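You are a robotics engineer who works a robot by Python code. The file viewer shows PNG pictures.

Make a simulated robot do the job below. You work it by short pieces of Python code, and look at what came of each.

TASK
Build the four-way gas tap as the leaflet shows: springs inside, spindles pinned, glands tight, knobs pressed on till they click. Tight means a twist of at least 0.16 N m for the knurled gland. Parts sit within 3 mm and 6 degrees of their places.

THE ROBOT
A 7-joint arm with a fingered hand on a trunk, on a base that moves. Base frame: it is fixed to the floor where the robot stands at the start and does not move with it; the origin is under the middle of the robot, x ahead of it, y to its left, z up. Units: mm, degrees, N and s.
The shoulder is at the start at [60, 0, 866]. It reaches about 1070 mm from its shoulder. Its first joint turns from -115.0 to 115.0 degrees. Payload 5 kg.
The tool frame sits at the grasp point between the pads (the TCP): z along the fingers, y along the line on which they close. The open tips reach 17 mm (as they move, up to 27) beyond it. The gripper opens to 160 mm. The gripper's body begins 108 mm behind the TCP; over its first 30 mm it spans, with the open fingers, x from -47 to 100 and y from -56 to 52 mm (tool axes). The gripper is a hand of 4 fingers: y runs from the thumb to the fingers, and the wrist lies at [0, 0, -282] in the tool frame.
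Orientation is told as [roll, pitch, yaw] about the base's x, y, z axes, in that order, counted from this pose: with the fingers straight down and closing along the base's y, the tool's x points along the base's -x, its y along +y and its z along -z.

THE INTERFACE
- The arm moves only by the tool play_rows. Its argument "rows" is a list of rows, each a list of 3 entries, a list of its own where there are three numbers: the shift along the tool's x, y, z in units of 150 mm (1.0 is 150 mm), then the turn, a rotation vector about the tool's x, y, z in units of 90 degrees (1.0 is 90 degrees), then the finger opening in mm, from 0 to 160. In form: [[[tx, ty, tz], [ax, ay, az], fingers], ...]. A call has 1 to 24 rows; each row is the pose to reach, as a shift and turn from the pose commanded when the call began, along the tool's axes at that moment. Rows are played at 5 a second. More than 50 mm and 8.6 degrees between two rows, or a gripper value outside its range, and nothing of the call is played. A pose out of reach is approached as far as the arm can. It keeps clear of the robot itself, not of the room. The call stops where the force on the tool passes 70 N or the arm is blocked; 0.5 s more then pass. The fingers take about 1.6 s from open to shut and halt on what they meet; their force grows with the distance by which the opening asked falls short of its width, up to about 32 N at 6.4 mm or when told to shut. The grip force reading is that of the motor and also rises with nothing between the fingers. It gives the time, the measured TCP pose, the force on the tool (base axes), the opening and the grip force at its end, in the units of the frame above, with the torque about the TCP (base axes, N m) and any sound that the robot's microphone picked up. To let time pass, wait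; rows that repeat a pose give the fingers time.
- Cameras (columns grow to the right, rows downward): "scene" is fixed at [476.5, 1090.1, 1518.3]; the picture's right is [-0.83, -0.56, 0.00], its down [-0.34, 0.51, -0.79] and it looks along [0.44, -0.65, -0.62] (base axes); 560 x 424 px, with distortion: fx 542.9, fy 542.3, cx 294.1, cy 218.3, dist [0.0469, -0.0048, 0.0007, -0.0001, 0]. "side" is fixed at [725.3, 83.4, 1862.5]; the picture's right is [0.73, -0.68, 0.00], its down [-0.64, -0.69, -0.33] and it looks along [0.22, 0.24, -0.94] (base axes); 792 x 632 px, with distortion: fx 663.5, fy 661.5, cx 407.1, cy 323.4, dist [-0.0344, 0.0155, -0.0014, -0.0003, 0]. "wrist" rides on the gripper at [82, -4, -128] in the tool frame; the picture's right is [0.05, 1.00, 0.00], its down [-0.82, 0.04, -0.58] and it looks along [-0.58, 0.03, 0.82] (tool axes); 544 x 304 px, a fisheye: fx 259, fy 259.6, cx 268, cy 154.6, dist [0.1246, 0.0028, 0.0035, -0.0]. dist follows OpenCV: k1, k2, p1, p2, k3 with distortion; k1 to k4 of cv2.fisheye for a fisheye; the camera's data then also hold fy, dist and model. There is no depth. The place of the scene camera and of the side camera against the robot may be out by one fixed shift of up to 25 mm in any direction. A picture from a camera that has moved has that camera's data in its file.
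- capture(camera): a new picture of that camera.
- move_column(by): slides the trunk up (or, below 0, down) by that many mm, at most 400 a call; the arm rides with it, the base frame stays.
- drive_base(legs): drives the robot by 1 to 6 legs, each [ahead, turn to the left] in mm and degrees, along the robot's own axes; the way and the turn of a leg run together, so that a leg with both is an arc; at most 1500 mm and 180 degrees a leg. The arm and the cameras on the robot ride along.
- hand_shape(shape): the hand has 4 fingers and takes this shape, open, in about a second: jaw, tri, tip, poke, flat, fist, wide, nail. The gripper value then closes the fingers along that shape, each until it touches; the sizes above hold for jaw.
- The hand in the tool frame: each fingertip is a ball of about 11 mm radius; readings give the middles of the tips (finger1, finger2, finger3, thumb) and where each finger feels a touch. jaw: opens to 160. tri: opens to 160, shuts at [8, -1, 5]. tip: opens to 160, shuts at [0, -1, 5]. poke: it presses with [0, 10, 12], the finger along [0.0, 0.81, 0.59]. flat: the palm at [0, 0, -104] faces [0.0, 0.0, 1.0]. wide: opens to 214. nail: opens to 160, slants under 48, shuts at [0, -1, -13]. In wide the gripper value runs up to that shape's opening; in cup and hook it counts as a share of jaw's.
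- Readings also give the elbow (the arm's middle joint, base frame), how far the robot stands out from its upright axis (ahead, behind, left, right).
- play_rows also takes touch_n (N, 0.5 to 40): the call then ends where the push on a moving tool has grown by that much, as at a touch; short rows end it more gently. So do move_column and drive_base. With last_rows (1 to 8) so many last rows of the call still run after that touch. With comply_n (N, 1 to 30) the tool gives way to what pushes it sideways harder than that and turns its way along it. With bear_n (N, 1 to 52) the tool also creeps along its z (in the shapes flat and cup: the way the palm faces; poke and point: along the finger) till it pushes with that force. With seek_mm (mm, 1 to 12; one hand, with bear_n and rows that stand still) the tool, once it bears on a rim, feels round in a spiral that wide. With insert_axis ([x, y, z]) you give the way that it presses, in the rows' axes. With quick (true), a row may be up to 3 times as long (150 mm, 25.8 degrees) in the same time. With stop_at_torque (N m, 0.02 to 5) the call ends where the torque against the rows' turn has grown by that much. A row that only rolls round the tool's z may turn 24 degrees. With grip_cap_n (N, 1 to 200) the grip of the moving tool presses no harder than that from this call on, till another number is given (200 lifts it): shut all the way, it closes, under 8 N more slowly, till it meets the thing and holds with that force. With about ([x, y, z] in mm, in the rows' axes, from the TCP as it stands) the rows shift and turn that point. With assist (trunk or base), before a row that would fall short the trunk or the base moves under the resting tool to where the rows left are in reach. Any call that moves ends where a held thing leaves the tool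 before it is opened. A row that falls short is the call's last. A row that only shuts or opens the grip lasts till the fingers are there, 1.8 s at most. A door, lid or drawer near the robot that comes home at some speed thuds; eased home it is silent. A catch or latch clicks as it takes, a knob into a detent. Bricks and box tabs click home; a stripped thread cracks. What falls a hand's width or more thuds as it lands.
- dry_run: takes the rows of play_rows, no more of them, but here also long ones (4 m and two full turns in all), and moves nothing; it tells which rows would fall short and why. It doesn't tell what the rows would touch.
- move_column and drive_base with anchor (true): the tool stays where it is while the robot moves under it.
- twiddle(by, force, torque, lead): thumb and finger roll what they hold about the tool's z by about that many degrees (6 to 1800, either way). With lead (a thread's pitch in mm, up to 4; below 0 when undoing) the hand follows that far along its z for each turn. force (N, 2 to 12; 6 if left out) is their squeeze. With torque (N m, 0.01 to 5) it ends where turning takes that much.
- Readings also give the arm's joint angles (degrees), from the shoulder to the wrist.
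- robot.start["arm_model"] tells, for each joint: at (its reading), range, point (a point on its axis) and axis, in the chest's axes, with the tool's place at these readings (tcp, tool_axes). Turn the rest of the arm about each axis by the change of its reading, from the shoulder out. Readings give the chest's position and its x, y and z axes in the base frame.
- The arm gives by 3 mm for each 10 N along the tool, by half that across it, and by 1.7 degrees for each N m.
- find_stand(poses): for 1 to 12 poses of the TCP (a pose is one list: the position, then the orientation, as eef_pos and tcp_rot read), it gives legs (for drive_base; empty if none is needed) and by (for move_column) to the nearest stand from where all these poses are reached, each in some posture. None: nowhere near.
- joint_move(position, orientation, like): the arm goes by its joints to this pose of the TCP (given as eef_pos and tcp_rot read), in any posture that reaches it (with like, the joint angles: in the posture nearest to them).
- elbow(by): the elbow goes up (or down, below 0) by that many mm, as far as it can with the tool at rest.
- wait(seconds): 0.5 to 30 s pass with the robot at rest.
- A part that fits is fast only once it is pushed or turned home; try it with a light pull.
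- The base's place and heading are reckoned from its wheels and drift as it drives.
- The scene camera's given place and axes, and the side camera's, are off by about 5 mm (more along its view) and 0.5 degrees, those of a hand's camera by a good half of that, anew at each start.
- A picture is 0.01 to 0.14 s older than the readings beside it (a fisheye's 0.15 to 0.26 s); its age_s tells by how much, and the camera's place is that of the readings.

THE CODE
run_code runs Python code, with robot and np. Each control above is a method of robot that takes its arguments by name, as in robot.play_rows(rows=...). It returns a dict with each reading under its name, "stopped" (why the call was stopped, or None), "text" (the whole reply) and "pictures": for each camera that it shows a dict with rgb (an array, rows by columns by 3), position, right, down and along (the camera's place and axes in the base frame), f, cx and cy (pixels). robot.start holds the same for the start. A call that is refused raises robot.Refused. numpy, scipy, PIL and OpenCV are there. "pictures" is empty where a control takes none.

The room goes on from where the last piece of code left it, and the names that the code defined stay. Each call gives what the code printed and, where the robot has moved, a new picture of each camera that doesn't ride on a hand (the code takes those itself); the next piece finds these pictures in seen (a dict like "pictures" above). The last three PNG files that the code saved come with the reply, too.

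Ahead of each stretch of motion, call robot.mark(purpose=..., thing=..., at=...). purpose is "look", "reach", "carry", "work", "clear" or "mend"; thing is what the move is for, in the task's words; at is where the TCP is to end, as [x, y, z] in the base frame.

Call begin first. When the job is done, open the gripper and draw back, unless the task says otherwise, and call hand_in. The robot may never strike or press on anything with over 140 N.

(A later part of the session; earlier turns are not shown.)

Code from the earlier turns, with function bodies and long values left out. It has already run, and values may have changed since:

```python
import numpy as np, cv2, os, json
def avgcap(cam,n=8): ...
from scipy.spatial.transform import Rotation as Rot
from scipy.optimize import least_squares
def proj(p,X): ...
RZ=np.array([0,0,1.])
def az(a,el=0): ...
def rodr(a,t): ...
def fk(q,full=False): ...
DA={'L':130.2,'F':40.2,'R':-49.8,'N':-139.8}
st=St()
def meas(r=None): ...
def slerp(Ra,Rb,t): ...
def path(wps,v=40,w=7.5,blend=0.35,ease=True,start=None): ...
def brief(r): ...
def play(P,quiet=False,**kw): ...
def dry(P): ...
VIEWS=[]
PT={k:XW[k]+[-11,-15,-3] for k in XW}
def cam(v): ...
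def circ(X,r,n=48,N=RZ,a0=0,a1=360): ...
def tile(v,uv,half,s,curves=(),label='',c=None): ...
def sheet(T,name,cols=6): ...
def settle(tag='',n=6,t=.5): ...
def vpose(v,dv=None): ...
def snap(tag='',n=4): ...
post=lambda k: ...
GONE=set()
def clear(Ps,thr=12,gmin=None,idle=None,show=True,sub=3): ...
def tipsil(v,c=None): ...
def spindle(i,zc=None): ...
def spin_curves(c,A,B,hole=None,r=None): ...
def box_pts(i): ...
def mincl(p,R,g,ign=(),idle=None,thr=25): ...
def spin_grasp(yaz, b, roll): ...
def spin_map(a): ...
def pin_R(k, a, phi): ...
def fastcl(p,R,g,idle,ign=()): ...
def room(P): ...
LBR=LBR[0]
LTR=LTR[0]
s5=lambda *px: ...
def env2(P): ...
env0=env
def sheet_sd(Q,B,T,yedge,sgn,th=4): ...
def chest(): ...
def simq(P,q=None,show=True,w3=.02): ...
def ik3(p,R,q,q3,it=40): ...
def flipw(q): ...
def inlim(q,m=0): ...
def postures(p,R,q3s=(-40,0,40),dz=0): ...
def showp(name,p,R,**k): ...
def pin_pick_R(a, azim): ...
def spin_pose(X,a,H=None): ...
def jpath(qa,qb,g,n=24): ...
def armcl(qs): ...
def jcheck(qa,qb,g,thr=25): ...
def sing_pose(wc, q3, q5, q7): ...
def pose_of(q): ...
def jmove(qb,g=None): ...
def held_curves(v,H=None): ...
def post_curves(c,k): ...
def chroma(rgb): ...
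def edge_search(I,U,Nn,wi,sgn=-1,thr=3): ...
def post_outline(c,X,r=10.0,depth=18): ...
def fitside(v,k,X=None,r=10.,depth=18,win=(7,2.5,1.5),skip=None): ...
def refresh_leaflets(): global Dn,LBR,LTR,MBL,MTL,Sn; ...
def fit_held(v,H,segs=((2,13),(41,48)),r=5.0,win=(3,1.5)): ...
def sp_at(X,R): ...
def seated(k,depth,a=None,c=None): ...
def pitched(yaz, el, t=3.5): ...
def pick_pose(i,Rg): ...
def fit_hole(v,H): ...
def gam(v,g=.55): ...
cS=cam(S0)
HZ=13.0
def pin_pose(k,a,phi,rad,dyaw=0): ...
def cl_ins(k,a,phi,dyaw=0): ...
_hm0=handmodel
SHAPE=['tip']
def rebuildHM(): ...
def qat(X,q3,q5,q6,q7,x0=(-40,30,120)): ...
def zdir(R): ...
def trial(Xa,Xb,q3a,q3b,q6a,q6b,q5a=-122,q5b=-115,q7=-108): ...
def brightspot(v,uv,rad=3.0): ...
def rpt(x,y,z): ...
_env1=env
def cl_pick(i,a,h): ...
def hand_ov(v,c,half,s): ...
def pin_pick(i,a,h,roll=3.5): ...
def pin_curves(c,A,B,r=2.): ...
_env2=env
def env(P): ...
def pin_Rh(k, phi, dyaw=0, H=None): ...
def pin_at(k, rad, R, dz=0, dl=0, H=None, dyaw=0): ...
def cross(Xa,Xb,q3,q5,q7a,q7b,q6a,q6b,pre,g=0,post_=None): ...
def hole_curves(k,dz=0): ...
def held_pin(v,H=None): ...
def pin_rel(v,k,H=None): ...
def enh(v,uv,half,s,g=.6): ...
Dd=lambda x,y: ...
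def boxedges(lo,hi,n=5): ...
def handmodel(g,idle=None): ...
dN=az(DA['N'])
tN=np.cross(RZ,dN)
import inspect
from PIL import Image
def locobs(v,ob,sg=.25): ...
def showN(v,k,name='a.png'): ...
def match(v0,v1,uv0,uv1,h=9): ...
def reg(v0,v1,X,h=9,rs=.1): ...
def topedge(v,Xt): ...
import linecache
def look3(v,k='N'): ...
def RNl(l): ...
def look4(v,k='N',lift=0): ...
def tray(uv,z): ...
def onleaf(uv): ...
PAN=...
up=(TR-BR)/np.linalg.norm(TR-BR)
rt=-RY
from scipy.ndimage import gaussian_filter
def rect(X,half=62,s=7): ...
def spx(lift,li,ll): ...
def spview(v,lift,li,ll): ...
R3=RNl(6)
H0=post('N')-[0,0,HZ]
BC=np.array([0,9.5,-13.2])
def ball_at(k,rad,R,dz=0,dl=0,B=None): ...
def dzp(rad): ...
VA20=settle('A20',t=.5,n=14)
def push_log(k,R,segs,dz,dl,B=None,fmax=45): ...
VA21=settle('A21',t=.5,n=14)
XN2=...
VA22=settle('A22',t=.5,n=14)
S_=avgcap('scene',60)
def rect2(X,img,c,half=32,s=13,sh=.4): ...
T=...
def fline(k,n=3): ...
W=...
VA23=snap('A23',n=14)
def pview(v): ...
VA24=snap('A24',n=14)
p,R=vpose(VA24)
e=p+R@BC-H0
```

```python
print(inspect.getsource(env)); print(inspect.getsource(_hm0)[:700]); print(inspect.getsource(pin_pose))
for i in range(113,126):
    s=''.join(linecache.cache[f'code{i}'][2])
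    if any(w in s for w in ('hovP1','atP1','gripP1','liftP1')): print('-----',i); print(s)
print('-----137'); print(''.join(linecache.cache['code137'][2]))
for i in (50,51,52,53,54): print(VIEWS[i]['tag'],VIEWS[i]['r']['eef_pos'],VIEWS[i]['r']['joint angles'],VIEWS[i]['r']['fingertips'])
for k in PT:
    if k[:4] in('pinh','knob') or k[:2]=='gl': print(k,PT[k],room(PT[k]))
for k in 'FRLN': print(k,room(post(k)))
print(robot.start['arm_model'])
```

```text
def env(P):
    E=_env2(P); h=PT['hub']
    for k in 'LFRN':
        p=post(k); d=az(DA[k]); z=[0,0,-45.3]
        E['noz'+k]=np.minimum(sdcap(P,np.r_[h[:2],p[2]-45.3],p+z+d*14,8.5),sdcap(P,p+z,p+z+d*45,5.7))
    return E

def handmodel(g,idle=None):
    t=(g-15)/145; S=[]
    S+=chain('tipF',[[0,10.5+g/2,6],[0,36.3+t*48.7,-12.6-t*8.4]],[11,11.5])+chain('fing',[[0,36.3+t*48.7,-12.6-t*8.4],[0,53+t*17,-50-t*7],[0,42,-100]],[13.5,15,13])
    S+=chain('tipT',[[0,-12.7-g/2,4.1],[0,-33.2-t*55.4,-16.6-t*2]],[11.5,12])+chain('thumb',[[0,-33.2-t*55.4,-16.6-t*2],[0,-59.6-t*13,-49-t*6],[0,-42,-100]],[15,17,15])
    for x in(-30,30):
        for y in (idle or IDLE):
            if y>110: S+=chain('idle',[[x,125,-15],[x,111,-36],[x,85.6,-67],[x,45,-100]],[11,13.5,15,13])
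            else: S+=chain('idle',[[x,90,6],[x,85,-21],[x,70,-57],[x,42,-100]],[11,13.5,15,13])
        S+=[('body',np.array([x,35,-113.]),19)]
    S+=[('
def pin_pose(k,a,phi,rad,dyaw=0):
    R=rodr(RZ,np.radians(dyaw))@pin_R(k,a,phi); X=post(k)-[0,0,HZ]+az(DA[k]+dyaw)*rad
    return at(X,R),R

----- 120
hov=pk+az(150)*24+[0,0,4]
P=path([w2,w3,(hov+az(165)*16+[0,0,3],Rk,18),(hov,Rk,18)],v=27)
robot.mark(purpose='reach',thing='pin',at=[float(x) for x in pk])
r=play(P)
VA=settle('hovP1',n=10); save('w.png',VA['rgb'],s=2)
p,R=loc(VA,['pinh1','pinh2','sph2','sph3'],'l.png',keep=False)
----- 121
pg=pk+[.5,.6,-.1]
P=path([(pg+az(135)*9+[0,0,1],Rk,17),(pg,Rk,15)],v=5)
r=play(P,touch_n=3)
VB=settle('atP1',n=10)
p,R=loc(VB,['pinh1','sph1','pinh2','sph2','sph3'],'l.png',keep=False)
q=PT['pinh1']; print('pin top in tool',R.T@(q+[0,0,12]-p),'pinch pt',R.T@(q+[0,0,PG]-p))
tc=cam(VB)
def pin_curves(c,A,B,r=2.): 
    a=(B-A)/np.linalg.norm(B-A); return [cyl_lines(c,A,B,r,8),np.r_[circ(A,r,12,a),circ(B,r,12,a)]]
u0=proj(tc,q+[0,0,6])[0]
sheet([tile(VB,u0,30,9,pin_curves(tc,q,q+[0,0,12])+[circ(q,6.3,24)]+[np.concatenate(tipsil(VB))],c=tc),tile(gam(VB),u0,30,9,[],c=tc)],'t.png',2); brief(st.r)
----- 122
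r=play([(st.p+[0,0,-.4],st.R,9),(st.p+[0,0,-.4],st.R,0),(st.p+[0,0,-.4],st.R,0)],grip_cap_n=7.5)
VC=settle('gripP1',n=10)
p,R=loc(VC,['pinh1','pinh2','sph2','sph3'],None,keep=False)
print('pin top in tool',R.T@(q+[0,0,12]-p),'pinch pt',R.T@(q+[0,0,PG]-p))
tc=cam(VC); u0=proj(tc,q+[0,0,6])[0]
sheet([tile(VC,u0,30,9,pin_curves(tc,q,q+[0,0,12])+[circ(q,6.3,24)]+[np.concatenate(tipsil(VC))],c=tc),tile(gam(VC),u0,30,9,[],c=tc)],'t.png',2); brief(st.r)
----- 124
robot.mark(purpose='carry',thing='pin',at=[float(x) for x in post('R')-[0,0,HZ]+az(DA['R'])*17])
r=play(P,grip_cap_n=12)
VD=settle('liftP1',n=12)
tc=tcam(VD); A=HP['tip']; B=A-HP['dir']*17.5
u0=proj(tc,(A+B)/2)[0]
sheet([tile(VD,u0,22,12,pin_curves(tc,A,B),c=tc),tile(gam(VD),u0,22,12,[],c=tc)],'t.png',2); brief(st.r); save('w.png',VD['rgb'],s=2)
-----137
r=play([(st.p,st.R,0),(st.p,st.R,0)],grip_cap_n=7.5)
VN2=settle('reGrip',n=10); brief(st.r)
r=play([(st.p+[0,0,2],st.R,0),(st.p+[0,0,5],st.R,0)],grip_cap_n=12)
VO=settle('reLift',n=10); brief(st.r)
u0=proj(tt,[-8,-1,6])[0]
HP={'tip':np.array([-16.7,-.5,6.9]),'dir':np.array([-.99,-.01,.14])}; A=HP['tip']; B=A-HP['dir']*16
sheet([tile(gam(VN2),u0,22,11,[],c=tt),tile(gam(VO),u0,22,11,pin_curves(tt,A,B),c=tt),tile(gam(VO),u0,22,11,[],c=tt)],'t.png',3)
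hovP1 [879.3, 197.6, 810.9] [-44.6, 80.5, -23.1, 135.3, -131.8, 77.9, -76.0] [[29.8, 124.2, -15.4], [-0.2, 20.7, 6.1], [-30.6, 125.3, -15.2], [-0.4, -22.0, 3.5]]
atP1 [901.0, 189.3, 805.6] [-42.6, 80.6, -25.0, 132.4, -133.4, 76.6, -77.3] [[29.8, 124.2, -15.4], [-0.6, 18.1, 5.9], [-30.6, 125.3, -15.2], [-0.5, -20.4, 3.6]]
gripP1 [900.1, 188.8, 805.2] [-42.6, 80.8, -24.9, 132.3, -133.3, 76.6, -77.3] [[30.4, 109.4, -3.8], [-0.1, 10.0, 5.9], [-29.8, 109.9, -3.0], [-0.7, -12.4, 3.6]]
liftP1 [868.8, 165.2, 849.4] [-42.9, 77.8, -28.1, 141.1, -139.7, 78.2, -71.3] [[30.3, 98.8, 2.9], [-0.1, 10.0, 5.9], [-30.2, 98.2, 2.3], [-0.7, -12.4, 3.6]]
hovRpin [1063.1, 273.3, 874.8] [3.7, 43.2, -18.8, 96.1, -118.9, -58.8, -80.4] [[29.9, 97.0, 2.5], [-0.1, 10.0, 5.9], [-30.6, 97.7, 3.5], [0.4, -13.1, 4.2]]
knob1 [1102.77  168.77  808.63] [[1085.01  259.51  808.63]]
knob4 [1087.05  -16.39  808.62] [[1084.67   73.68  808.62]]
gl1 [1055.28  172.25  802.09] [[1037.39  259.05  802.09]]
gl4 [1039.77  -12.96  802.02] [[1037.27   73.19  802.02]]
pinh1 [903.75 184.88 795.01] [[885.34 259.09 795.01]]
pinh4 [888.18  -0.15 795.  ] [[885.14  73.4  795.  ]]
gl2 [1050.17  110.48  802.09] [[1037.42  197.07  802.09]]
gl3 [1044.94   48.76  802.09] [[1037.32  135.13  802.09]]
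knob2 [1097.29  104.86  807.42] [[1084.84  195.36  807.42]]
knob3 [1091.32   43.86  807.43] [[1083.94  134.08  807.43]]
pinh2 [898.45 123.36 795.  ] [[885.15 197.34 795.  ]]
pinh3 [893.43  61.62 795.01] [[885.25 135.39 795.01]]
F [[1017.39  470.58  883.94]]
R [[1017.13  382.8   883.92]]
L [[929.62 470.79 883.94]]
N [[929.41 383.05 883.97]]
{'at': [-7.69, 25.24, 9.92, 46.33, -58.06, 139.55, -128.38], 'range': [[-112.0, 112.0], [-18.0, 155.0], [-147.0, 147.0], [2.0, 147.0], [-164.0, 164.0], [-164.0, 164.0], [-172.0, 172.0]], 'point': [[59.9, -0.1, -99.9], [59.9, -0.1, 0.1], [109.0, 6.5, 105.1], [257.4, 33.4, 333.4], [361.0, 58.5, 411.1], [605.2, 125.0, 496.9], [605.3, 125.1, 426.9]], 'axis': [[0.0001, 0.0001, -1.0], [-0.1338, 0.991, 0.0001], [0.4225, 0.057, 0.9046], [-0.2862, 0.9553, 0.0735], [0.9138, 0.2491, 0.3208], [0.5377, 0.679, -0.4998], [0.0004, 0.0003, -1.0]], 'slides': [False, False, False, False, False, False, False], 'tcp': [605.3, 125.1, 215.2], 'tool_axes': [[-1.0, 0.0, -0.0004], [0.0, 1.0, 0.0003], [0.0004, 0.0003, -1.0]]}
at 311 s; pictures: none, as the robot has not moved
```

```python
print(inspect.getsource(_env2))
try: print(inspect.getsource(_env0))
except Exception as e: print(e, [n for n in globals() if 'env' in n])
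SHAPE[0]='tri'; rebuildHM()
def cl_all(k,a,phi):
    out=[]; d=az(DA[k])
    for rad,idle,sh in((16.5,90,0),(27,90,0),(16.5,125,0),(29,125,0),(29,125,6),(29,90,6),(19,90,6)):
        p,R=pin_pose(k,a,phi,rad); p=p-R[:,1]*sh; out.append(fastcl(p,R,4,idle,ign=[('tip','post'+k)]))
    return out
for a in(-90,-86,-82):
    for phi in(-8,-4,0,4,8):
        print(a,phi,zdir(pin_R('F',a,phi)),cl_all('F',a,phi))
```

```text
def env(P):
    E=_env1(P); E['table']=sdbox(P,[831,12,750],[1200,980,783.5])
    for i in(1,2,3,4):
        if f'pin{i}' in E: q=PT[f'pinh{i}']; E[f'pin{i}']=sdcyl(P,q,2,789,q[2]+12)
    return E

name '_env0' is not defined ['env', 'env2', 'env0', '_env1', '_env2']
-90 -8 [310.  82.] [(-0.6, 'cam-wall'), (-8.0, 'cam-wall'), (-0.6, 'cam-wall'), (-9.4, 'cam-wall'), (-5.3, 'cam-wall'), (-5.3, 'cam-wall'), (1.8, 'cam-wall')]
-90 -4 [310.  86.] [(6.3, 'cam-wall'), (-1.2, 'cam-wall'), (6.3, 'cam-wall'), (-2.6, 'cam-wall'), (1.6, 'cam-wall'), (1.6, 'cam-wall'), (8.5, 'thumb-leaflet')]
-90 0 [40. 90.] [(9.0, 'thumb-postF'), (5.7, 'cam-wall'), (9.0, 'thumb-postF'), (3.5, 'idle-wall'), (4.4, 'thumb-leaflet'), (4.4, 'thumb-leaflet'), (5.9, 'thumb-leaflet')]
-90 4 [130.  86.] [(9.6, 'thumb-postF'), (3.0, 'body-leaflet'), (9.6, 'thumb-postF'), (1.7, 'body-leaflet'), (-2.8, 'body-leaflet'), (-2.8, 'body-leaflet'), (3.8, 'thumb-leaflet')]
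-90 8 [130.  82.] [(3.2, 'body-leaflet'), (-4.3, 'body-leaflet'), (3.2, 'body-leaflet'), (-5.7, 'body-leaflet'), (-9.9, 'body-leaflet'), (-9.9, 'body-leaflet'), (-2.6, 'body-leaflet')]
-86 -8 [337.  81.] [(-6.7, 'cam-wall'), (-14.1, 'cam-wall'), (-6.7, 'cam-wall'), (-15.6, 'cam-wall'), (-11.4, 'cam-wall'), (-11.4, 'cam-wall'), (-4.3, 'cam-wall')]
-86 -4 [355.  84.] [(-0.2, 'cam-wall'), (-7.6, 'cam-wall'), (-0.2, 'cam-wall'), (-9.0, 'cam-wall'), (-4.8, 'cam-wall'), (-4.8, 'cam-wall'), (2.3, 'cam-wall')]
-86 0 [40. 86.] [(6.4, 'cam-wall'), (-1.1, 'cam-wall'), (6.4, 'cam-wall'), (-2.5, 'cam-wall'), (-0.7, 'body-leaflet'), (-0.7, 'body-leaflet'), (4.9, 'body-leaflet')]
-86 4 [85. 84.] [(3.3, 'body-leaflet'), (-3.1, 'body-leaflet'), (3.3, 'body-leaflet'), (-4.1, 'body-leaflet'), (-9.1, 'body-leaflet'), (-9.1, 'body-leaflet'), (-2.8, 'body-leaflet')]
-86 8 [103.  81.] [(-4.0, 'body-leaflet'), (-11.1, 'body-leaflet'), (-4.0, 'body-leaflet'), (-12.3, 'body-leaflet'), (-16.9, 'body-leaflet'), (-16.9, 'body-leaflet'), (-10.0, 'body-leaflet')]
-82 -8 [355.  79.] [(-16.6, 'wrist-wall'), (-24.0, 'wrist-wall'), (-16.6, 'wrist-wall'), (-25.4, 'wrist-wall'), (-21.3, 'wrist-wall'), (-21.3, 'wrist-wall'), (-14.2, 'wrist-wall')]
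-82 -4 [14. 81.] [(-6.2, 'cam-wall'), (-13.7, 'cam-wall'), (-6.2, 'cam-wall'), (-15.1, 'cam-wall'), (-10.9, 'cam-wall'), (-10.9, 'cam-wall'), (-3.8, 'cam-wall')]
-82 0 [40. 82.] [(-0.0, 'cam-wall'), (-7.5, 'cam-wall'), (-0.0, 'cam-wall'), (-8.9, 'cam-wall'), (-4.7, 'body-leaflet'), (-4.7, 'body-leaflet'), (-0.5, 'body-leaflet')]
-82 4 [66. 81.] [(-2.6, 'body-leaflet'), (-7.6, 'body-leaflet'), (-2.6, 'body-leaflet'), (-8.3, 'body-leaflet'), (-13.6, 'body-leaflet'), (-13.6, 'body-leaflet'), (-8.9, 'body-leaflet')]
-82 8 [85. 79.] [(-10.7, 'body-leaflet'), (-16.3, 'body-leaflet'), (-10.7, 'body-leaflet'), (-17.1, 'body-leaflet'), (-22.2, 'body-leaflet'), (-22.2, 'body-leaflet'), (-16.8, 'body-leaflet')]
at 311 s; pictures: none, as the robot has not moved
```

```python
SHAPE[0]='nail'; rebuildHM()
pb=ball_at('N',40,R3,6,0.)
robot.mark(purpose='clear',thing='pin 1',at=[float(x) for x in pb])
r=play(path([(ball_at('N',30,R3,.7,.5),R3,0),(pb,R3,0)],v=12))
VA25=settle('A25',t=.5,n=14); brief(st.r)
reg(VA22,VA25,XN2)
c=cam(VA25); u=proj(c,H0+dN*10)[0]
cv=[circ(H0+dN*x,2,16,dN) for x in (11,13.5,16)]+[post_curves(c,'N')]
sheet([tile(gam(VA25,.7),u,30,13,cv),tile(gam(VA25,.7),u,30,13,[])],'a.png',2)
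```

```text
err [-0.16  0.31 -0.44] 0.3
clock: 312.1 | eef_pos: [934.4, 272.9, 863.4] | tcp_rot: [-0.1, -5.8, 40.4] | force: [0.1, -0.1, 0.5] | moment: [-0.04, -0.02, -0.01] | grip_width: 0.1 | finger_force: 14.6 | fingertips: [[30.5, 94.8, 4.8], [0.7, 5.8, -12.2], [-30.0, 105.6, 0.3], [0.2, -11.1, -15.3]] | joint angles: [-21.4, 36.5, -42.2, 120.3, -118.6, -45.0, 1.2] | joints allow a turn about the tool's z of: [170.0, -200.0]
clock: 312.6 | eef_pos: [934.4, 272.9, 863.3] | tcp_rot: [-0.1, -5.8, 40.3] | force: [0.8, 0.3, 0.4] | mean force: [-0.15, -0.12, -0.02] | moment: [-0.01, 0.02, 0.0] | grip_width: 0.1 | finger_force: 14.8 | fingertips: [[30.5, 94.8, 4.8], [0.7, 5.8, -12.2], [-30.0, 105.6, 0.3], [0.2, -11.1, -15.3]] | joint angles: [-21.4, 36.5, -42.2, 120.3, -118.6, -45.0, 1.3]
A25 6 dv [-0.89 -0.29  0.65 -0.    0.1   0.06] rms 0.8033144423140846
at 313 s; pictures: scene, side, a.png
```

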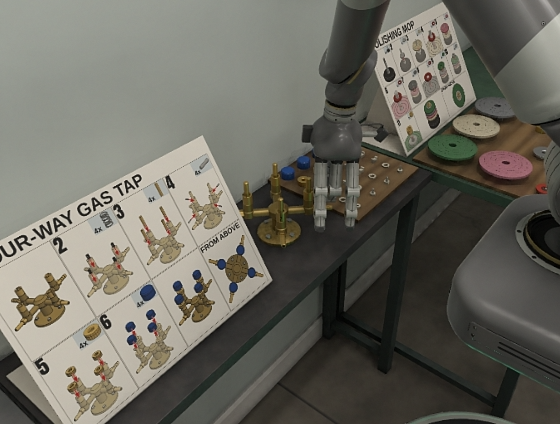

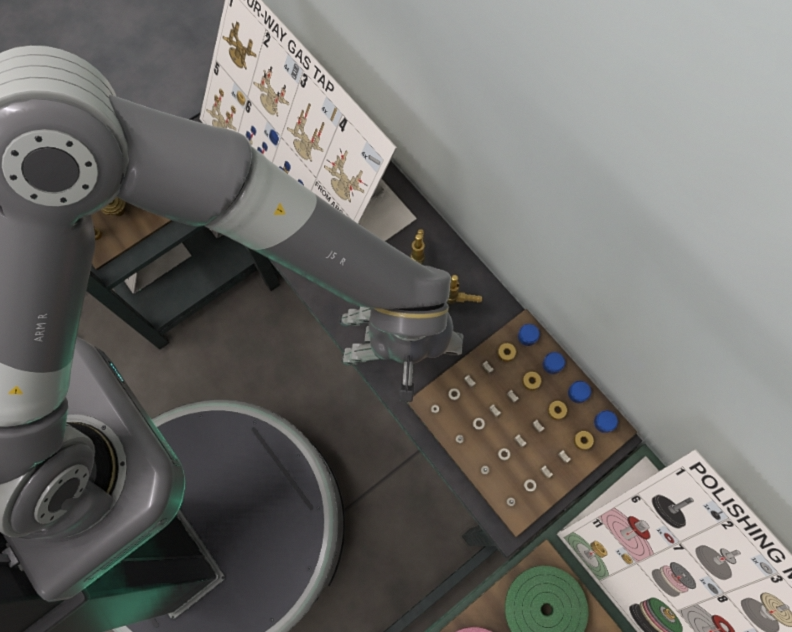

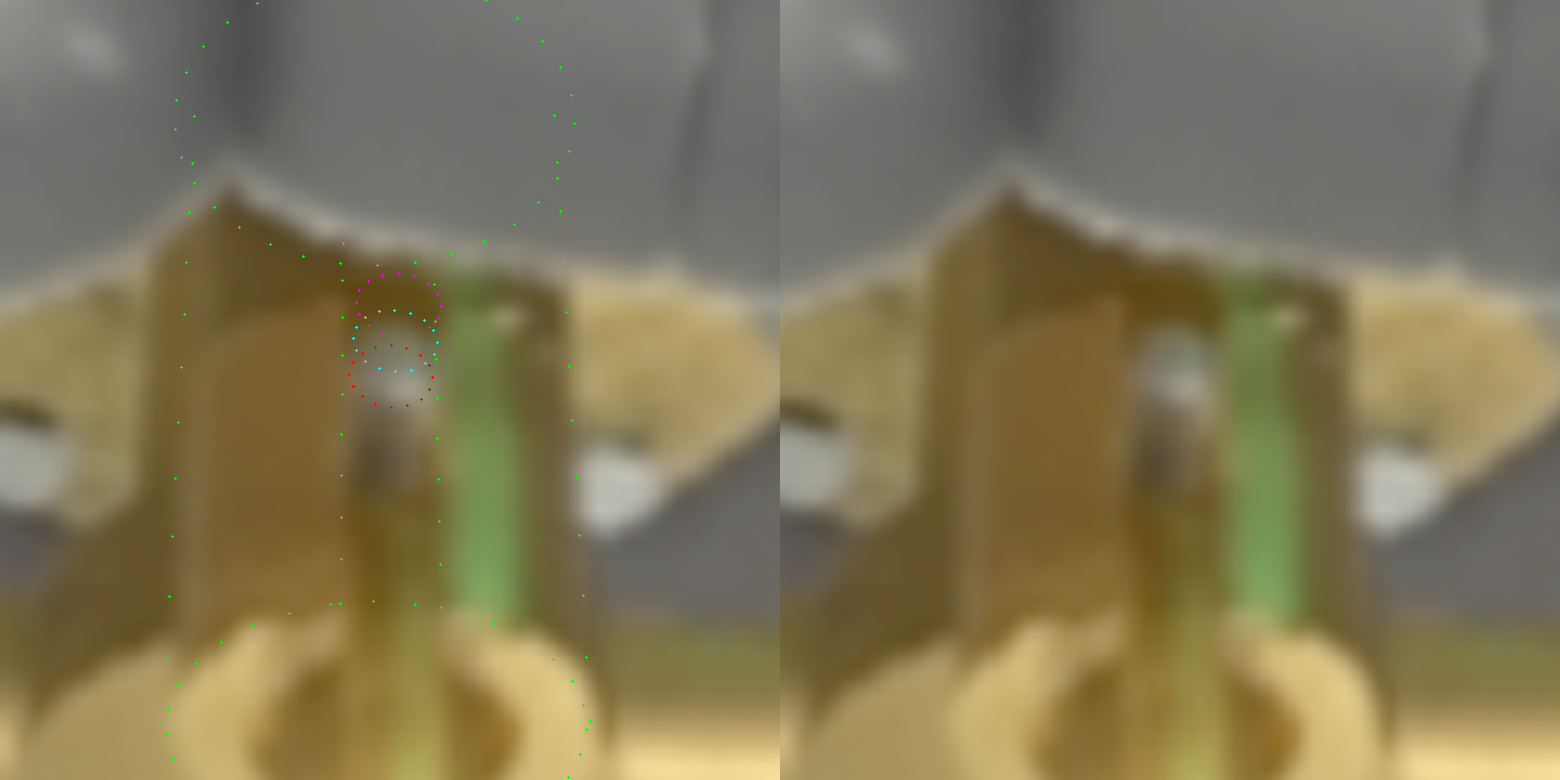

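```python
SHAPE[0]='tri'; rebuildHM(); PG=11.0
def cl_pick2(i,a,h,roll=3.5):
    p,R=pin_pick(i,a,h,roll); ig=[('tip',f'pin{i}'),('tip',f'cup{i}'),('tip','board')]
    return mincl(p,R,14,ig,idle=[125]),mincl(p,R,3,ig,idle=[90])
for a,h in((-82,128),(-82,132),(-84,132),(-86,134),(-86,138)): print(a,h,*cl_pick2(2,a,h))
q0=np.array(st.r['joint angles'],float)
SHAPE[0]='nail'; rebuildHM()
pk,Rk=pin_pick(2,-82,130)
for off in (az(165)*40+[0,0,25],az(180)*45+[0,0,45]):
    showp('pre',pk+off,Rk,q3s=(-40,-25))
    cp,cR=chest(); qpre,e=ik3(cR.T@(pk+off-cp),cR.T@Rk,[-44,80,-25,135,-133,77,-77],-28); print(np.round(qpre),e)
    jcheck(q0,qpre,0,thr=40)
```

```text
-82 128 [('thumb-cup1', -2.4), ('thumb-board', 2.9), ('thumb-table', 8.5)] [('thumb-cup1', -2.3), ('thumb-board', 3.1), ('idle-table', 5.0)]
-82 132 [('thumb-cup1', -2.5), ('thumb-board', 2.9), ('thumb-table', 8.5)] [('thumb-cup1', -2.4), ('idle-table', 0.6), ('thumb-board', 3.1)]
-84 132 [('thumb-cup1', -3.9), ('thumb-board', 1.9), ('thumb-table', 7.5)] [('thumb-cup1', -3.8), ('idle-table', -0.2), ('thumb-board', 1.9)]
-86 134 [('thumb-cup1', -5.3), ('thumb-board', 0.0), ('thumb-table', 5.7)] [('thumb-cup1', -5.3), ('idle-table', -3.3), ('thumb-board', 0.0)]
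-86 138 [('thumb-cup1', -5.3), ('thumb-board', 0.0), ('thumb-table', 5.7)] [('idle-table', -8.3), ('thumb-cup1', -5.3), ('thumb-board', 0.0)]
pre 
[ 137.  152.  -28. -146.  -98.  101.  128.] 1.1934573843935445e-05
clear: idle-wall -59.8@3, fing-wall 18.3@3, body-wall 20.4@2, tipF-wall 25.5@3, thumb-board 28.1@23, thumb-cup1 30.9@23, tipT-board 31.6@23, box-wall 33.4@1, thumb-table 33.5@23, tipT-cup1 35.2@23, tipT-table 37.0@23
dev 504 sink 0 len 1524 arm {} [[1052.0, 177.0, 1479.0], [740.0, 54.0, 1496.0], [675.0, 252.0, 1275.0]]
pre 
[ 142.  152.  -28. -143.  -96.  104.  122.] 0.00012008930039201005
clear: idle-wall -58.9@3, fing-wall 19.0@3, body-wall 20.3@2, tipF-wall 26.4@3, box-wall 33.1@1
dev 509 sink 0 len 1532 arm {} [[1049.0, 170.0, 1477.0], [729.0, 46.0, 1498.0], [664.0, 249.0, 1284.0]]
at 313 s; pictures: none, as the robot has not moved
```

```python
print(chest())
SHAPE[0]='tri'; rebuildHM()
def ikq(p,R,seed,q3=None):
    cp,cR=chest(); pp=cR.T@(np.array(p)-cp); RR=cR.T@R; seed=np.array(seed,float); q3=seed[2] if q3 is None else q3
    def f(x):
        q=np.r_[x[:2],q3,x[2:]]; t,Rt=fk(q); return np.r_[(t-pp)/5,np.degrees(Rot.from_matrix(Rt@RR.T).as_rotvec()),(x-np.delete(seed,2))*1e-4]
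    s=least_squares(f,np.delete(seed,2)); return np.r_[s.x[:2],q3,s.x[2:]],np.abs(s.fun[:6]).max()
qP=np.array([-42.6,80.6,-25,132.4,-133.4,76.6,-77.3])
for i in (2,3,4):
  for a,h,ro in((-82,128,3.5),(-82,128,0),(-82,120,0),(-82,112,0),(-78,128,0),(-82,128,-3),(-82,140,0),(-82,150,0),(-75,120,0)):
    p,R=pin_pick(i,a,h,ro); q,e=ikq(p,R,qP)
    print(i,a,h,ro,np.round(q).astype(int).tolist(),round(e,2),*cl_pick2(i,a,h,ro))
```

```text
(array([ 420.5,  407.8, 1139.4]), array([[ 1.  ,  0.08,  0.  ],
       [-0.08,  1.  ,  0.  ],
       [-0.  , -0.  ,  1.  ]]))
2 -82 128 3.5 [135, 160, -25, 207, -99, 101, -233] 0.0 [('thumb-cup1', -2.4), ('thumb-board', 2.9), ('thumb-table', 8.5)] [('thumb-cup1', -2.3), ('thumb-board', 3.1), ('idle-table', 5.0)]
2 -82 128 0 [135, 159, -25, 207, -99, 102, -229] 0.0 [('thumb-cup1', 0.5), ('thumb-board', 4.8), ('fing-board', 8.9)] [('thumb-cup1', 0.3), ('idle-table', 3.8), ('thumb-board', 4.8)]
2 -82 120 0 [26, 91, -25, 204, -289, -21, -47] 0.0 [('body-table', 1.3), ('thumb-cup1', 3.1), ('thumb-board', 4.8)] [('body-table', 1.3), ('thumb-cup1', 2.5), ('thumb-board', 4.8)]
2 -82 112 0 [19, 89, -25, 199, -265, -30, -33] 0.0 [('box-table', -10.3), ('body-table', -5.9), ('thumb-cup1', 2.5)] [('box-table', -10.3), ('body-table', -5.9), ('thumb-cup1', 2.8)]
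2 -78 128 0 [35, 90, -25, 209, 11, 27, -100] 0.0 [('thumb-cup1', 3.1), ('thumb-board', 6.2), ('fing-board', 9.9)] [('thumb-cup1', 2.9), ('idle-table', 5.2), ('thumb-board', 6.2)]
2 -82 128 -3 [135, 159, -25, 207, -99, 103, -227] 0.0 [('thumb-cup1', 2.9), ('thumb-board', 6.4), ('fing-board', 7.3)] [('idle-table', 2.5), ('thumb-cup1', 2.5), ('fing-board', 5.8)]
2 -82 140 0 [53, 97, -25, 209, -30, 38, -128] 0.0 [('thumb-cup1', 0.1), ('thumb-board', 4.8), ('fing-board', 7.3)] [('idle-table', -10.2), ('thumb-cup1', 0.3), ('thumb-board', 4.8)]
2 -82 150 0 [66, 97, -25, 210, -63, 63, -150] 0.0 [('thumb-cup1', 2.5), ('thumb-board', 4.8), ('fing-board', 6.1)] [('idle-table', -18.4), ('thumb-cup1', 3.5), ('idle-board', 3.7)]
2 -75 120 0 [25, 85, -25, 207, -263, -46, -25] 0.0 [('thumb-board', 7.3), ('thumb-cup1', 7.7), ('box-table', 9.1)] [('thumb-cup1', 6.9), ('thumb-board', 7.3), ('box-table', 9.1)]
3 -82 128 3.5 [150, 163, -25, 205, 52, -127, -97] 0.0 [('thumb-pin2', -10.0), ('thumb-cup2', -2.4), ('thumb-board', 2.9)] [('thumb-pin2', -11.3), ('thumb-cup2', -2.3), ('thumb-board', 3.1)]
3 -82 128 0 [150, 163, -25, 205, 53, -128, -93] 0.0 [('thumb-pin2', -8.8), ('thumb-cup2', 0.5), ('thumb-board', 4.8)] [('thumb-pin2', -9.8), ('thumb-cup2', 0.4), ('idle-table', 3.7)]
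3 -82 120 0 [38, 91, -25, 202, -288, -36, -42] 0.0 [('thumb-pin2', -1.1), ('body-table', 1.2), ('thumb-cup2', 3.3)] [('thumb-pin2', -2.4), ('body-table', 1.2), ('thumb-cup2', 2.7)]
3 -82 112 0 [30, 89, -25, 199, -272, -37, -34] 0.0 [('box-table', -10.4), ('body-table', -5.9), ('thumb-cup2', 2.5)] [('box-table', -10.4), ('body-table', -5.9), ('thumb-cup2', 2.8)]
3 -78 128 0 [46, 88, -25, 207, 71, -51, -36] 0.0 [('thumb-pin2', -6.6), ('thumb-cup2', 3.2), ('thumb-board', 6.3)] [('thumb-pin2', -7.2), ('thumb-cup2', 3.0), ('idle-table', 5.1)]
3 -82 128 -3 [150, 163, -25, 205, -97, 120, -241] 0.0 [('thumb-pin2', -7.2), ('thumb-cup2', 3.0), ('thumb-board', 6.4)] [('thumb-pin2', -7.9), ('idle-table', 2.4), ('thumb-cup2', 2.6)]
3 -82 140 0 [61, 93, -25, 206, 52, -64, -40] 0.0 [('thumb-pin2', -10.5), ('thumb-cup2', 0.1), ('thumb-board', 4.8)] [('idle-table', -10.3), ('thumb-pin2', -9.3), ('thumb-cup2', 0.3)]
3 -82 150 0 [71, 93, -25, 205, 47, -84, -32] 0.0 [('thumb-pin2', -1.7), ('thumb-cup2', 2.5), ('thumb-board', 4.8)] [('idle-table', -18.4), ('thumb-pin2', -0.3), ('thumb-cup2', 3.4)]
3 -75 120 0 [37, 84, -25, 206, -269, -54, -26] 0.0 [('thumb-pin2', 1.6), ('thumb-board', 7.3), ('thumb-cup2', 7.8)] [('thumb-pin2', 0.6), ('thumb-cup2', 7.1), ('thumb-board', 7.3)]
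4 -82 128 3.5 [55, 90, -25, 201, 65, -59, -39] 0.0 [('idle-green', -10.4), ('thumb-pin3', -10.3), ('thumb-cup3', -2.4)] [('idle-green', -13.7), ('thumb-pin3', -11.5), ('thumb-cup3', -2.3)]
4 -82 128 0 [55, 90, -25, 201, 65, -59, -35] 0.0 [('idle-green', -18.0), ('thumb-pin3', -9.0), ('thumb-cup3', 0.5)] [('idle-green', -12.5), ('thumb-pin3', -9.9), ('thumb-cup3', 0.3)]
4 -82 120 0 [47, 89, -25, 200, -286, -51, -35] 0.0 [('idle-green', -5.2), ('thumb-pin3', -1.3), ('body-table', 1.3)] [('thumb-pin3', -2.7), ('idle-green', -2.3), ('body-table', 1.3)]
4 -82 112 0 [40, 88, -25, 197, -273, -47, -31] 0.0 [('box-table', -10.3), ('body-table', -5.9), ('thumb-cup3', 2.6)] [('box-table', -10.3), ('body-table', -5.9), ('thumb-cup3', 2.9)]
4 -78 128 0 [54, 86, -25, 203, 73, -66, -30] 0.0 [('idle-green', -16.3), ('thumb-pin3', -6.7), ('thumb-cup3', 3.2)] [('idle-green', -11.0), ('thumb-pin3', -7.4), ('thumb-cup3', 2.9)]
4 -82 128 -3 [56, 90, -25, 202, 65, -60, -32] 0.0 [('idle-green', -19.9), ('thumb-pin3', -7.4), ('thumb-cup3', 2.9)] [('idle-green', -11.4), ('thumb-pin3', -8.0), ('thumb-cup3', 2.5)]
4 -82 140 0 [67, 90, -25, 202, 55, -78, -30] 0.0 [('idle-green', -18.0), ('thumb-pin3', -10.4), ('idle-wheels', -10.0)] [('idle-green', -20.9), ('thumb-pin3', -9.2), ('idle-table', -3.1)]
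4 -82 150 0 [75, 89, -25, 200, 48, -94, -21] 0.0 [('idle-green', -18.0), ('idle-wheels', -13.6), ('thumb-pin3', -1.5)] [('idle-green', -20.9), ('idle-wheels', -5.4), ('idle-table', -3.3)]
4 -75 120 0 [46, 83, -25, 203, -270, -65, -23] 0.0 [('idle-green', -2.7), ('thumb-pin3', 1.4), ('thumb-board', 7.3)] [('thumb-pin3', 0.4), ('idle-green', 0.6), ('thumb-cup3', 7.0)]
at 313 s; pictures: none, as the robot has not moved
```

```python
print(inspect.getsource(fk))
print(pose_of(q0)[0],meas()[0]); print(pose_of(qP)[0]); print(pk,Rk)
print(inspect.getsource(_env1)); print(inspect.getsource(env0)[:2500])
```

```text
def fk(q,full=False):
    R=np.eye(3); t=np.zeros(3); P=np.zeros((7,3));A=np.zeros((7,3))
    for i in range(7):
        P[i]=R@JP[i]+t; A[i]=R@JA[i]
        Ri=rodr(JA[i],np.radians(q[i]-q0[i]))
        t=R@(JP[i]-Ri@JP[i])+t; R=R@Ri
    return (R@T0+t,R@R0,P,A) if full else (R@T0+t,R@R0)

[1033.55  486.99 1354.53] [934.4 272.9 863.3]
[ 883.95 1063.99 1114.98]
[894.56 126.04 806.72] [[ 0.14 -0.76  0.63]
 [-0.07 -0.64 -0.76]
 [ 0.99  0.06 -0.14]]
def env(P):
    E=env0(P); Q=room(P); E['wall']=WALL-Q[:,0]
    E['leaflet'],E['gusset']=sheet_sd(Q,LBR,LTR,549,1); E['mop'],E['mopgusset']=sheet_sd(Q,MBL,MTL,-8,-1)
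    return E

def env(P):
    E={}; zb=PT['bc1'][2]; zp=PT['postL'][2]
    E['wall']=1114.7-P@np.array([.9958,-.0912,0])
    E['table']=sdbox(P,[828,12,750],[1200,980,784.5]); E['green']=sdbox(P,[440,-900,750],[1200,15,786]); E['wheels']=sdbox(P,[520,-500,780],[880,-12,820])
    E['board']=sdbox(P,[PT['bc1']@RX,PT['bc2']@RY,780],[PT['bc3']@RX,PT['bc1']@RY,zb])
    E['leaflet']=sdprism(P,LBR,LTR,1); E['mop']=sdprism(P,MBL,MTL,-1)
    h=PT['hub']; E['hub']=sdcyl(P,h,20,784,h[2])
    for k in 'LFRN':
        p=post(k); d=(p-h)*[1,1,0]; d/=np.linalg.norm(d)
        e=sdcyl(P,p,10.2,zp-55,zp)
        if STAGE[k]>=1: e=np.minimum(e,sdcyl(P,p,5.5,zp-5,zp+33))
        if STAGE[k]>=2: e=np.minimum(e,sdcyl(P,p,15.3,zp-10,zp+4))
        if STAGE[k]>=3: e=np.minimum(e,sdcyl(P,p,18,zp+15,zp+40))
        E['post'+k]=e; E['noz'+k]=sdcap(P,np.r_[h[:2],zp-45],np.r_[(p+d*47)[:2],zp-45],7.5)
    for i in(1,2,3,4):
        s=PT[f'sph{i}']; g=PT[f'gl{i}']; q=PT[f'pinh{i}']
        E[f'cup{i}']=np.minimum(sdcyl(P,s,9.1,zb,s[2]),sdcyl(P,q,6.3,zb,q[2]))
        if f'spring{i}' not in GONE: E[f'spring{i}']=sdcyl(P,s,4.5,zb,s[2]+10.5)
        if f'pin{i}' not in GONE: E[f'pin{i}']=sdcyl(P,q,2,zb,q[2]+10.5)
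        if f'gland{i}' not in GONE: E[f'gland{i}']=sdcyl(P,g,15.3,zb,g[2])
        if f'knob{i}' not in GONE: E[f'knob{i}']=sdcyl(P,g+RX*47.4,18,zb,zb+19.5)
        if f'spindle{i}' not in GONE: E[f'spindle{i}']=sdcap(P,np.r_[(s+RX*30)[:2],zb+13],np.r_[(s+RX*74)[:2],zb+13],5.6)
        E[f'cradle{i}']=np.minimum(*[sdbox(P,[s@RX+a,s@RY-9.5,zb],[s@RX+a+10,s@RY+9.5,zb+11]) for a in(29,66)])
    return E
at 313 s; pictures: none, as the robot has not moved
```

```python
import ast, types
q0=np.array(robot.start['arm_model']['at'],float)
qc=np.array(st.r['joint angles'],float); print(pose_of(qc)[0],meas()[0])
def gnames(co):
    import dis
    s={i.argval for i in dis.get_instructions(co) if i.opname=='LOAD_GLOBAL'}
    for c_ in co.co_consts:
        if isinstance(c_,types.CodeType): s|=gnames(c_)
    return s
used={}
for n_,f_ in list(globals().items()):
    if isinstance(f_,types.FunctionType) and f_.__code__.co_filename.startswith('code') and int(f_.__code__.co_filename[4:])<155:
        for g_ in gnames(f_.__code__): used.setdefault(g_,[]).append(n_)
asg=set()
for k_ in list(linecache.cache):
    if k_.startswith('code') and int(k_[4:])>=155:
        for node in ast.parse(''.join(linecache.cache[k_][2])).body:
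            if isinstance(node,ast.FunctionDef): asg.add(node.name); continue
            asg|={x.id for x in ast.walk(node) if isinstance(x,ast.Name) and isinstance(x.ctx,ast.Store)}
print({k_:used[k_] for k_ in asg&set(used)})
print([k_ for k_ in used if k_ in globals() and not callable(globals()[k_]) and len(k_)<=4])
```

```text
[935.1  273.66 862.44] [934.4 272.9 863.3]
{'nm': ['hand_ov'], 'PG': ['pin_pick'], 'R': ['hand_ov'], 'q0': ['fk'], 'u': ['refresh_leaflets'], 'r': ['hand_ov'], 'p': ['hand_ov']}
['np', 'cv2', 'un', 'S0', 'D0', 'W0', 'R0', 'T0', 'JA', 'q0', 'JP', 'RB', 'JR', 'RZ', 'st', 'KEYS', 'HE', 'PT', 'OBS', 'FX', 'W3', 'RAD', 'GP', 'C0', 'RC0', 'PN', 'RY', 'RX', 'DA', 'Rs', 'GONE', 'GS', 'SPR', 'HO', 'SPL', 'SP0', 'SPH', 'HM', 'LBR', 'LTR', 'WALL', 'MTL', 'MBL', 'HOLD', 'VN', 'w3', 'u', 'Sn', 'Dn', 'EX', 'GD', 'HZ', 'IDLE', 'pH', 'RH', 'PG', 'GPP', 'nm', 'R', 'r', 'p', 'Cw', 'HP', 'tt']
at 313 s; pictures: none, as the robot has not moved
```

```python
for i,a,h,ro in((2,-82,124,0),(2,-80,124,0),(3,-82,124,0),(4,-72,120,3.5),(4,-70,124,3.5)):
    for j in range(1,i): GONE.add(f'pin{j}')
    p,R=pin_pick(i,a,h,ro); q,e=ikq(p,R,qP)
    print(i,a,h,ro,np.round(q).astype(int).tolist(),round(e,2),*cl_pick2(i,a,h,ro))
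GONE-={'pin2','pin3'}
for k,aa,pp in (('L',(-82,),(-16,-10,-5,0,5,10)),('R',(-72,),(-30,-25,-20))):
  for a in aa:
    for phi in pp:
        print(k,a,phi,zdir(pin_R(k,a,phi)),cl_all(k,a,phi))
p,R=pin_pose('L',-82,0,17); showp('L',p,R,q3s=(-40,-20,0))
p,R=pin_pose('F',-88,0,17); showp('F',p,R,q3s=(-40,-20,0))
p,R=pin_pose('R',-72,-25,17); showp('R',p,R,q3s=(-40,-20,0))
```

```text
2 -82 124 0 [-30, 80, -25, 131, -143, 83, -77] 0.0 [('thumb-cup1', 1.3), ('thumb-board', 4.8), ('body-table', 6.1)] [('thumb-cup1', 1.1), ('thumb-board', 4.8), ('body-table', 6.1)]
2 -80 124 0 [-29, 78, -25, 132, -145, 82, -76] 0.0 [('thumb-cup1', 2.7), ('thumb-board', 5.5), ('body-table', 9.7)] [('thumb-cup1', 2.4), ('thumb-board', 5.5), ('fing-board', 8.2)]
3 -82 124 0 [-16, 79, -25, 130, -158, 92, -81] 0.0 [('thumb-cup2', 1.4), ('thumb-board', 4.8), ('body-table', 6.1)] [('thumb-cup2', 1.1), ('thumb-board', 4.8), ('body-table', 6.1)]
4 -72 120 3.5 [-2, 68, -25, 130, -167, 80, -88] 0.0 [('idle-green', -0.8), ('thumb-board', 6.4), ('thumb-cup3', 7.3)] [('idle-green', 1.0), ('thumb-board', 6.6), ('thumb-cup3', 6.7)]
4 -70 124 3.5 [1, 66, -25, 131, -176, 82, -88] 0.0 [('idle-green', -4.7), ('thumb-cup3', 6.8), ('thumb-board', 7.1)] [('idle-green', -3.8), ('thumb-cup3', 6.4), ('thumb-board', 7.3)]
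L -82 -16 [67. 72.] [(-0.5, 'fing-leaflet'), (-5.3, 'fing-leaflet'), (-0.5, 'fing-leaflet'), (-6.4, 'idle-leaflet'), (-4.4, 'idle-leaflet'), (0.6, 'fing-leaflet'), (3.1, 'fing-leaflet')]
L -82 -10 [79. 77.] [(3.8, 'fing-leaflet'), (1.1, 'fing-leaflet'), (3.8, 'fing-leaflet'), (-5.9, 'idle-leaflet'), (-4.4, 'idle-leaflet'), (4.9, 'idle-leaflet'), (8.3, 'fing-leaflet')]
L -82 -5 [98. 81.] [(8.5, 'fing-leaflet'), (5.4, 'idle-leaflet'), (5.4, 'idle-leaflet'), (-5.7, 'idle-leaflet'), (-4.2, 'idle-leaflet'), (7.6, 'idle-leaflet'), (11.0, 'f1-nozL')]
L -82 0 [130.  82.] [(10.5, 'thumb-postL'), (8.0, 'idle-leaflet'), (5.6, 'idle-leaflet'), (-5.1, 'idle-leaflet'), (-2.6, 'idle-leaflet'), (9.9, 'idle-leaflet'), (11.5, 'f1-nozL')]
L -82 5 [162.  81.] [(11.2, 'thumb-postL'), (10.2, 'idle-leaflet'), (7.1, 'idle-leaflet'), (-4.3, 'idle-leaflet'), (-1.4, 'idle-leaflet'), (11.7, 'idle-leaflet'), (10.8, 'fing-postL')]
L -82 10 [181.  77.] [(12.0, 'thumb-postL'), (11.7, 'idle-leaflet'), (7.8, 'idle-leaflet'), (-3.6, 'idle-leaflet'), (-1.0, 'idle-leaflet'), (13.2, 'idle-leaflet'), (10.2, 'fing-postL')]
R -72 -30 [253.  55.] [(2.0, 'f1-nozR'), (4.6, 'f1-nozR'), (1.5, 'f1-nozR'), (5.3, 'f1-nozR'), (6.8, 'f1-nozR'), (7.1, 'cam-wall'), (4.4, 'f1-nozR')]
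R -72 -25 [258.  60.] [(2.8, 'f1-nozR'), (5.3, 'f1-nozR'), (2.6, 'f1-nozR'), (4.8, 'cam-wall'), (1.0, 'cam-wall'), (1.0, 'cam-wall'), (4.5, 'f1-nozR')]
R -72 -20 [264.  63.] [(3.7, 'f1-nozR'), (0.1, 'cam-wall'), (3.9, 'f1-nozR'), (-1.3, 'cam-wall'), (-5.3, 'cam-wall'), (-5.3, 'cam-wall'), (1.8, 'cam-wall')]
L [-43,33,-40,121,20,35,-69] [-43,33,-40,121,-142,-35,129] [-26,28,-20,121,-2,32,-49] X[-26,28,-20,121,-166,-32,147] [-9,27,0,121,-22,32,-32] X[-9,27,0,121,174,-32,164]
F [-32,49,-40,93,18,62,8] [-32,49,-40,93,-128,-62,-138] [-19,43,-20,93,1,57,23] [-19,43,-20,93,-149,-57,-127] [-4,41,0,93,-16,55,36] X[-4,41,0,93,-167,-55,-114]
R [-6,54,-40,91,40,88,45] [-6,54,-40,91,-89,-88,-83] [7,48,-20,91,30,75,56] [7,48,-20,91,-108,-75,-81] [21,46,0,91,18,66,68] [21,46,0,91,-126,-66,-76]
at 313 s; pictures: none, as the robot has not moved
```

```python
print(LBR,LTR,room(LBR),room(LTR))
SHAPE[0]='nail'; rebuildHM()
pk,Rk=pin_pick(2,-82,124,0)
qc=np.array(st.r['joint angles'],float)
for off,tl in((az(160)*35+[0,0,35],0),(az(170)*30+[0,0,60],0),(az(150)*20+[0,0,70],20)):
    Rp=pin_pick(2,-82+tl,124,0)[1]
    qpre,e=ikq(pk+off,Rp,qP,-28); print(np.round(qpre),round(e,2))
    jcheck(qc,qpre,0,thr=40)
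SHAPE[0]='tri'; rebuildHM()
qup,e=ikq(pk+az(170)*10+[0,0,45],Rk,qP,-28); print(np.round(qup))
pL,RL=pin_pose('L',-82,5,30)
for q3 in(-40,-28):
    qL,e=ikq(pL+[-15,-20,45],RL,[-43,33,-40,121,20,35,-69],q3); print(np.round(qL),round(e,2)); jcheck(qup,qL,3,thr=40)
```

```text
[930.49 475.15 784.93] [1079.78  461.65 1046.3 ] [[887.95 550.57 784.93]] [[1037.84  549.48 1046.3 ]]
[ -38.   78.  -28.  139. -140.   79.  -69.] 0.0
clear: tipF-table -27.1@10, fing-table -26.6@9, idle-table -22.2@4, tipT-board -16.6@14, tipT-table -16.5@11, tipF-board -13.3@6, thumb-board -12.0@11, thumb-cup1 -8.9@8, fing-board -8.5@7, tipT-cup1 -6.9@9, thumb-table -6.3@11, tipF-nozN -6.2@1, box-postN -4.3@4, box-nozN 1.0@9, fing-nozN 2.2@1, tipF-cup1 7.5@8, tipT-cup2 9.6@16, body-nozN 10.1@9, box-table 10.2@16, body-postN 12.1@3, thumb-cup2 12.1@16, tipT-pin2 13.8@16, tipT-nozN 14.6@1, body-table 14.8@12, thumb-pin2 15.1@16, thumb-cradle1 20.1@7, idle-nozN 24.6@5, tipF-postN 25.0@0, tipF-cup2 25.1@16, tipT-cradle1 25.7@6, idle-postN 26.4@1, fing-cup1 26.7@8, fing-postN 27.6@0, body-board 29.1@14, tipF-pin2 29.4@16, tipT-postN 29.9@0, idle-board 31.6@10, thumb-nozN 34.4@1, wrist-postN 35.2@5, box-board 39.5@15
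dev 83 sink 78 len 247 arm {} [[915.0, 217.0, 786.0], [889.0, 161.0, 764.0], [872.0, 130.0, 789.0]]
[ -34.   73.  -28.  142. -146.   83.  -73.] 0.0
clear: idle-table -21.8@4, fing-table -16.2@10, tipF-board -14.1@10, tipF-table -13.7@10, fing-board -8.9@7, tipT-cup1 -8.1@8, tipT-board -6.1@10, tipF-cup1 -3.3@8, tipF-nozN -2.5@1, tipT-table -0.4@10, fing-nozN 2.9@1, box-postN 2.9@4, thumb-cup1 3.4@8, tipT-cup2 4.1@14, tipT-pin2 4.2@15, thumb-board 4.5@10, box-nozN 10.0@10, thumb-table 10.1@10, thumb-pin2 10.2@15, thumb-cup2 13.8@14, tipF-cup2 16.9@14, tipT-nozN 18.0@1, fing-cup1 18.3@8, body-postN 19.2@3, tipF-pin2 21.2@14, body-nozN 24.5@9, thumb-cradle1 25.3@6, idle-nozN 25.7@5, idle-board 26.5@9, tipF-postN 26.6@0, idle-postN 27.7@1, fing-postN 28.5@0, tipT-cradle1 28.8@6, body-table 30.2@13, box-table 30.4@17, tipT-postN 31.7@0, thumb-nozN 37.6@1, fing-cup2 38.1@13
dev 87 sink 83 len 252 arm {} [[914.0, 208.0, 794.0], [890.0, 149.0, 781.0], [875.0, 120.0, 812.0]]
[ -21.   47.  -28.  147. -160.   64.  -82.] 0.0
clear: idle-table -0.5@5, tipF-nozN 8.2@1, fing-nozN 13.1@1, tipT-nozN 21.8@0, tipF-cup1 22.0@8, fing-board 23.7@8, tipF-board 24.0@9, fing-table 25.2@10, box-postN 25.5@5, tipT-cup1 25.5@9, tipF-table 27.7@10, tipF-postN 28.4@0, fing-postN 30.8@0, tipT-pin2 31.2@14, tipT-board 31.3@9, tipT-postN 32.7@0, fing-cup1 33.8@8, tipF-pin2 34.7@14, idle-postN 35.3@0, body-postN 36.1@2, tipT-table 37.0@9, thumb-cup1 37.1@8, tipT-cup2 38.0@13, idle-board 38.7@7, tipF-cup2 39.0@13
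dev 56 sink 46 len 194 arm {} [[909.0, 211.0, 823.0], [889.0, 160.0, 818.0], [880.0, 134.0, 839.0]]
[ -33.   74.  -28.  138. -145.   81.  -75.]
[-41.  21. -40. 128.  15.  32. -67.] 0.0
clear: idle-postL -3.7@21, idle-nozL 0.6@19, idle-leaflet 2.3@23, tipF-postL 9.8@23, fing-postL 15.6@23, idle-table 20.3@17, tipT-postL 27.9@23, f1-postL 38.3@23
dev 141 sink -20 len 505 arm {} [[816.0, 102.0, 932.0], [759.0, 159.0, 910.0], [802.0, 279.0, 872.0]]
[-31.  19. -28. 128.   5.  31. -58.] 0.0
clear: idle-nozL -5.3@19, idle-postL -2.7@21, idle-leaflet 2.3@23, tipF-postL 9.8@23, idle-table 11.7@16, fing-postL 15.6@23, tipT-postL 27.9@23, f1-postL 38.3@23
dev 128 sink -10 len 478 arm {} [[817.0, 107.0, 911.0], [766.0, 164.0, 889.0], [808.0, 282.0, 862.0]]
at 313 s; pictures: none, as the robot has not moved
```

```python
SHAPE[0]='nail'; rebuildHM()
pS=st.p+[0,-22,48]; RS=rodr(RZ,np.radians(22))@st.R
P=path([(st.p+[-2,-6,22],slerp(st.R,RS,.35),0),(pS,RS,0)],v=22)
qS=simq(P,show=False)[-1,:7]; print(np.round(qS))
Rp=pin_pick(2,-66,124,0)[1]; ppre=pk+az(150)*14+[0,0,62]
qpre,e=ikq(ppre,Rp,qP,-27); print(np.round(qpre),e)
clear(P,thr=20,idle=[90]); print(dry(P)); o=jcheck(qS,qpre,0,thr=35)
SHAPE[0]='tri'; print(mincl(ppre,Rp,160,idle=[125],thr=40))
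P2=path([(pk+az(135)*6+[0,0,22],slerp(Rp,Rk,.75),40),(pk+[0,0,1.6],Rk,15)],v=12,start=(ppre,Rp,160)); 
sp,sR,sg=st.p,st.R,st.g; st.p,st.R,st.g=ppre,Rp,160; clear(P2,thr=12,idle=[125]); st.p,st.R,st.g=sp,sR,sg; print(len(P2),np.round(simq(P2,qpre,show=False)[[0,-1]]))
SHAPE[0]='nail'
```

```text
[ -34.   46.  -66.  116. -102.  -69.  -21.]
[ -22.   52.  -27.  145. -158.   70.  -81.] 6.397244521370092e-07
clear: 
every row is in reach
fingertips at the last pose, as now bent (base frame): [[837.0, 270.0, 903.0], [929.0, 253.0, 923.0], [855.0, 327.0, 914.0], [944.0, 245.0, 926.0]]
clear: tipT-pin2 21.8@11, thumb-pin2 23.4@12, tipT-cup2 31.6@11, idle-table 33.8@6, tipF-pin2 34.2@10, tipF-board 34.9@11
dev 40 sink 45 len 228 arm {} [[898.0, 175.0, 844.0], [870.0, 118.0, 824.0], [869.0, 102.0, 837.0]]
[]
clear: thumb-cup1 2.9@6, tipT-pin2 5.4@6, tipF-pin2 6.4@6, thumb-board 6.4@6, tipT-cup2 6.4@6, tipT-board 7.0@6, tipF-cup2 7.0@6, tipF-board 7.2@6, body-table 7.3@6, fing-board 10.9@6
7 [[ -34.   61.  -36.  145. -156.   63.  -68.    0.]
 [ -61.  101.  -42.  131. -125.   42.  -43.    0.]]
at 313 s; pictures: scene, side
```

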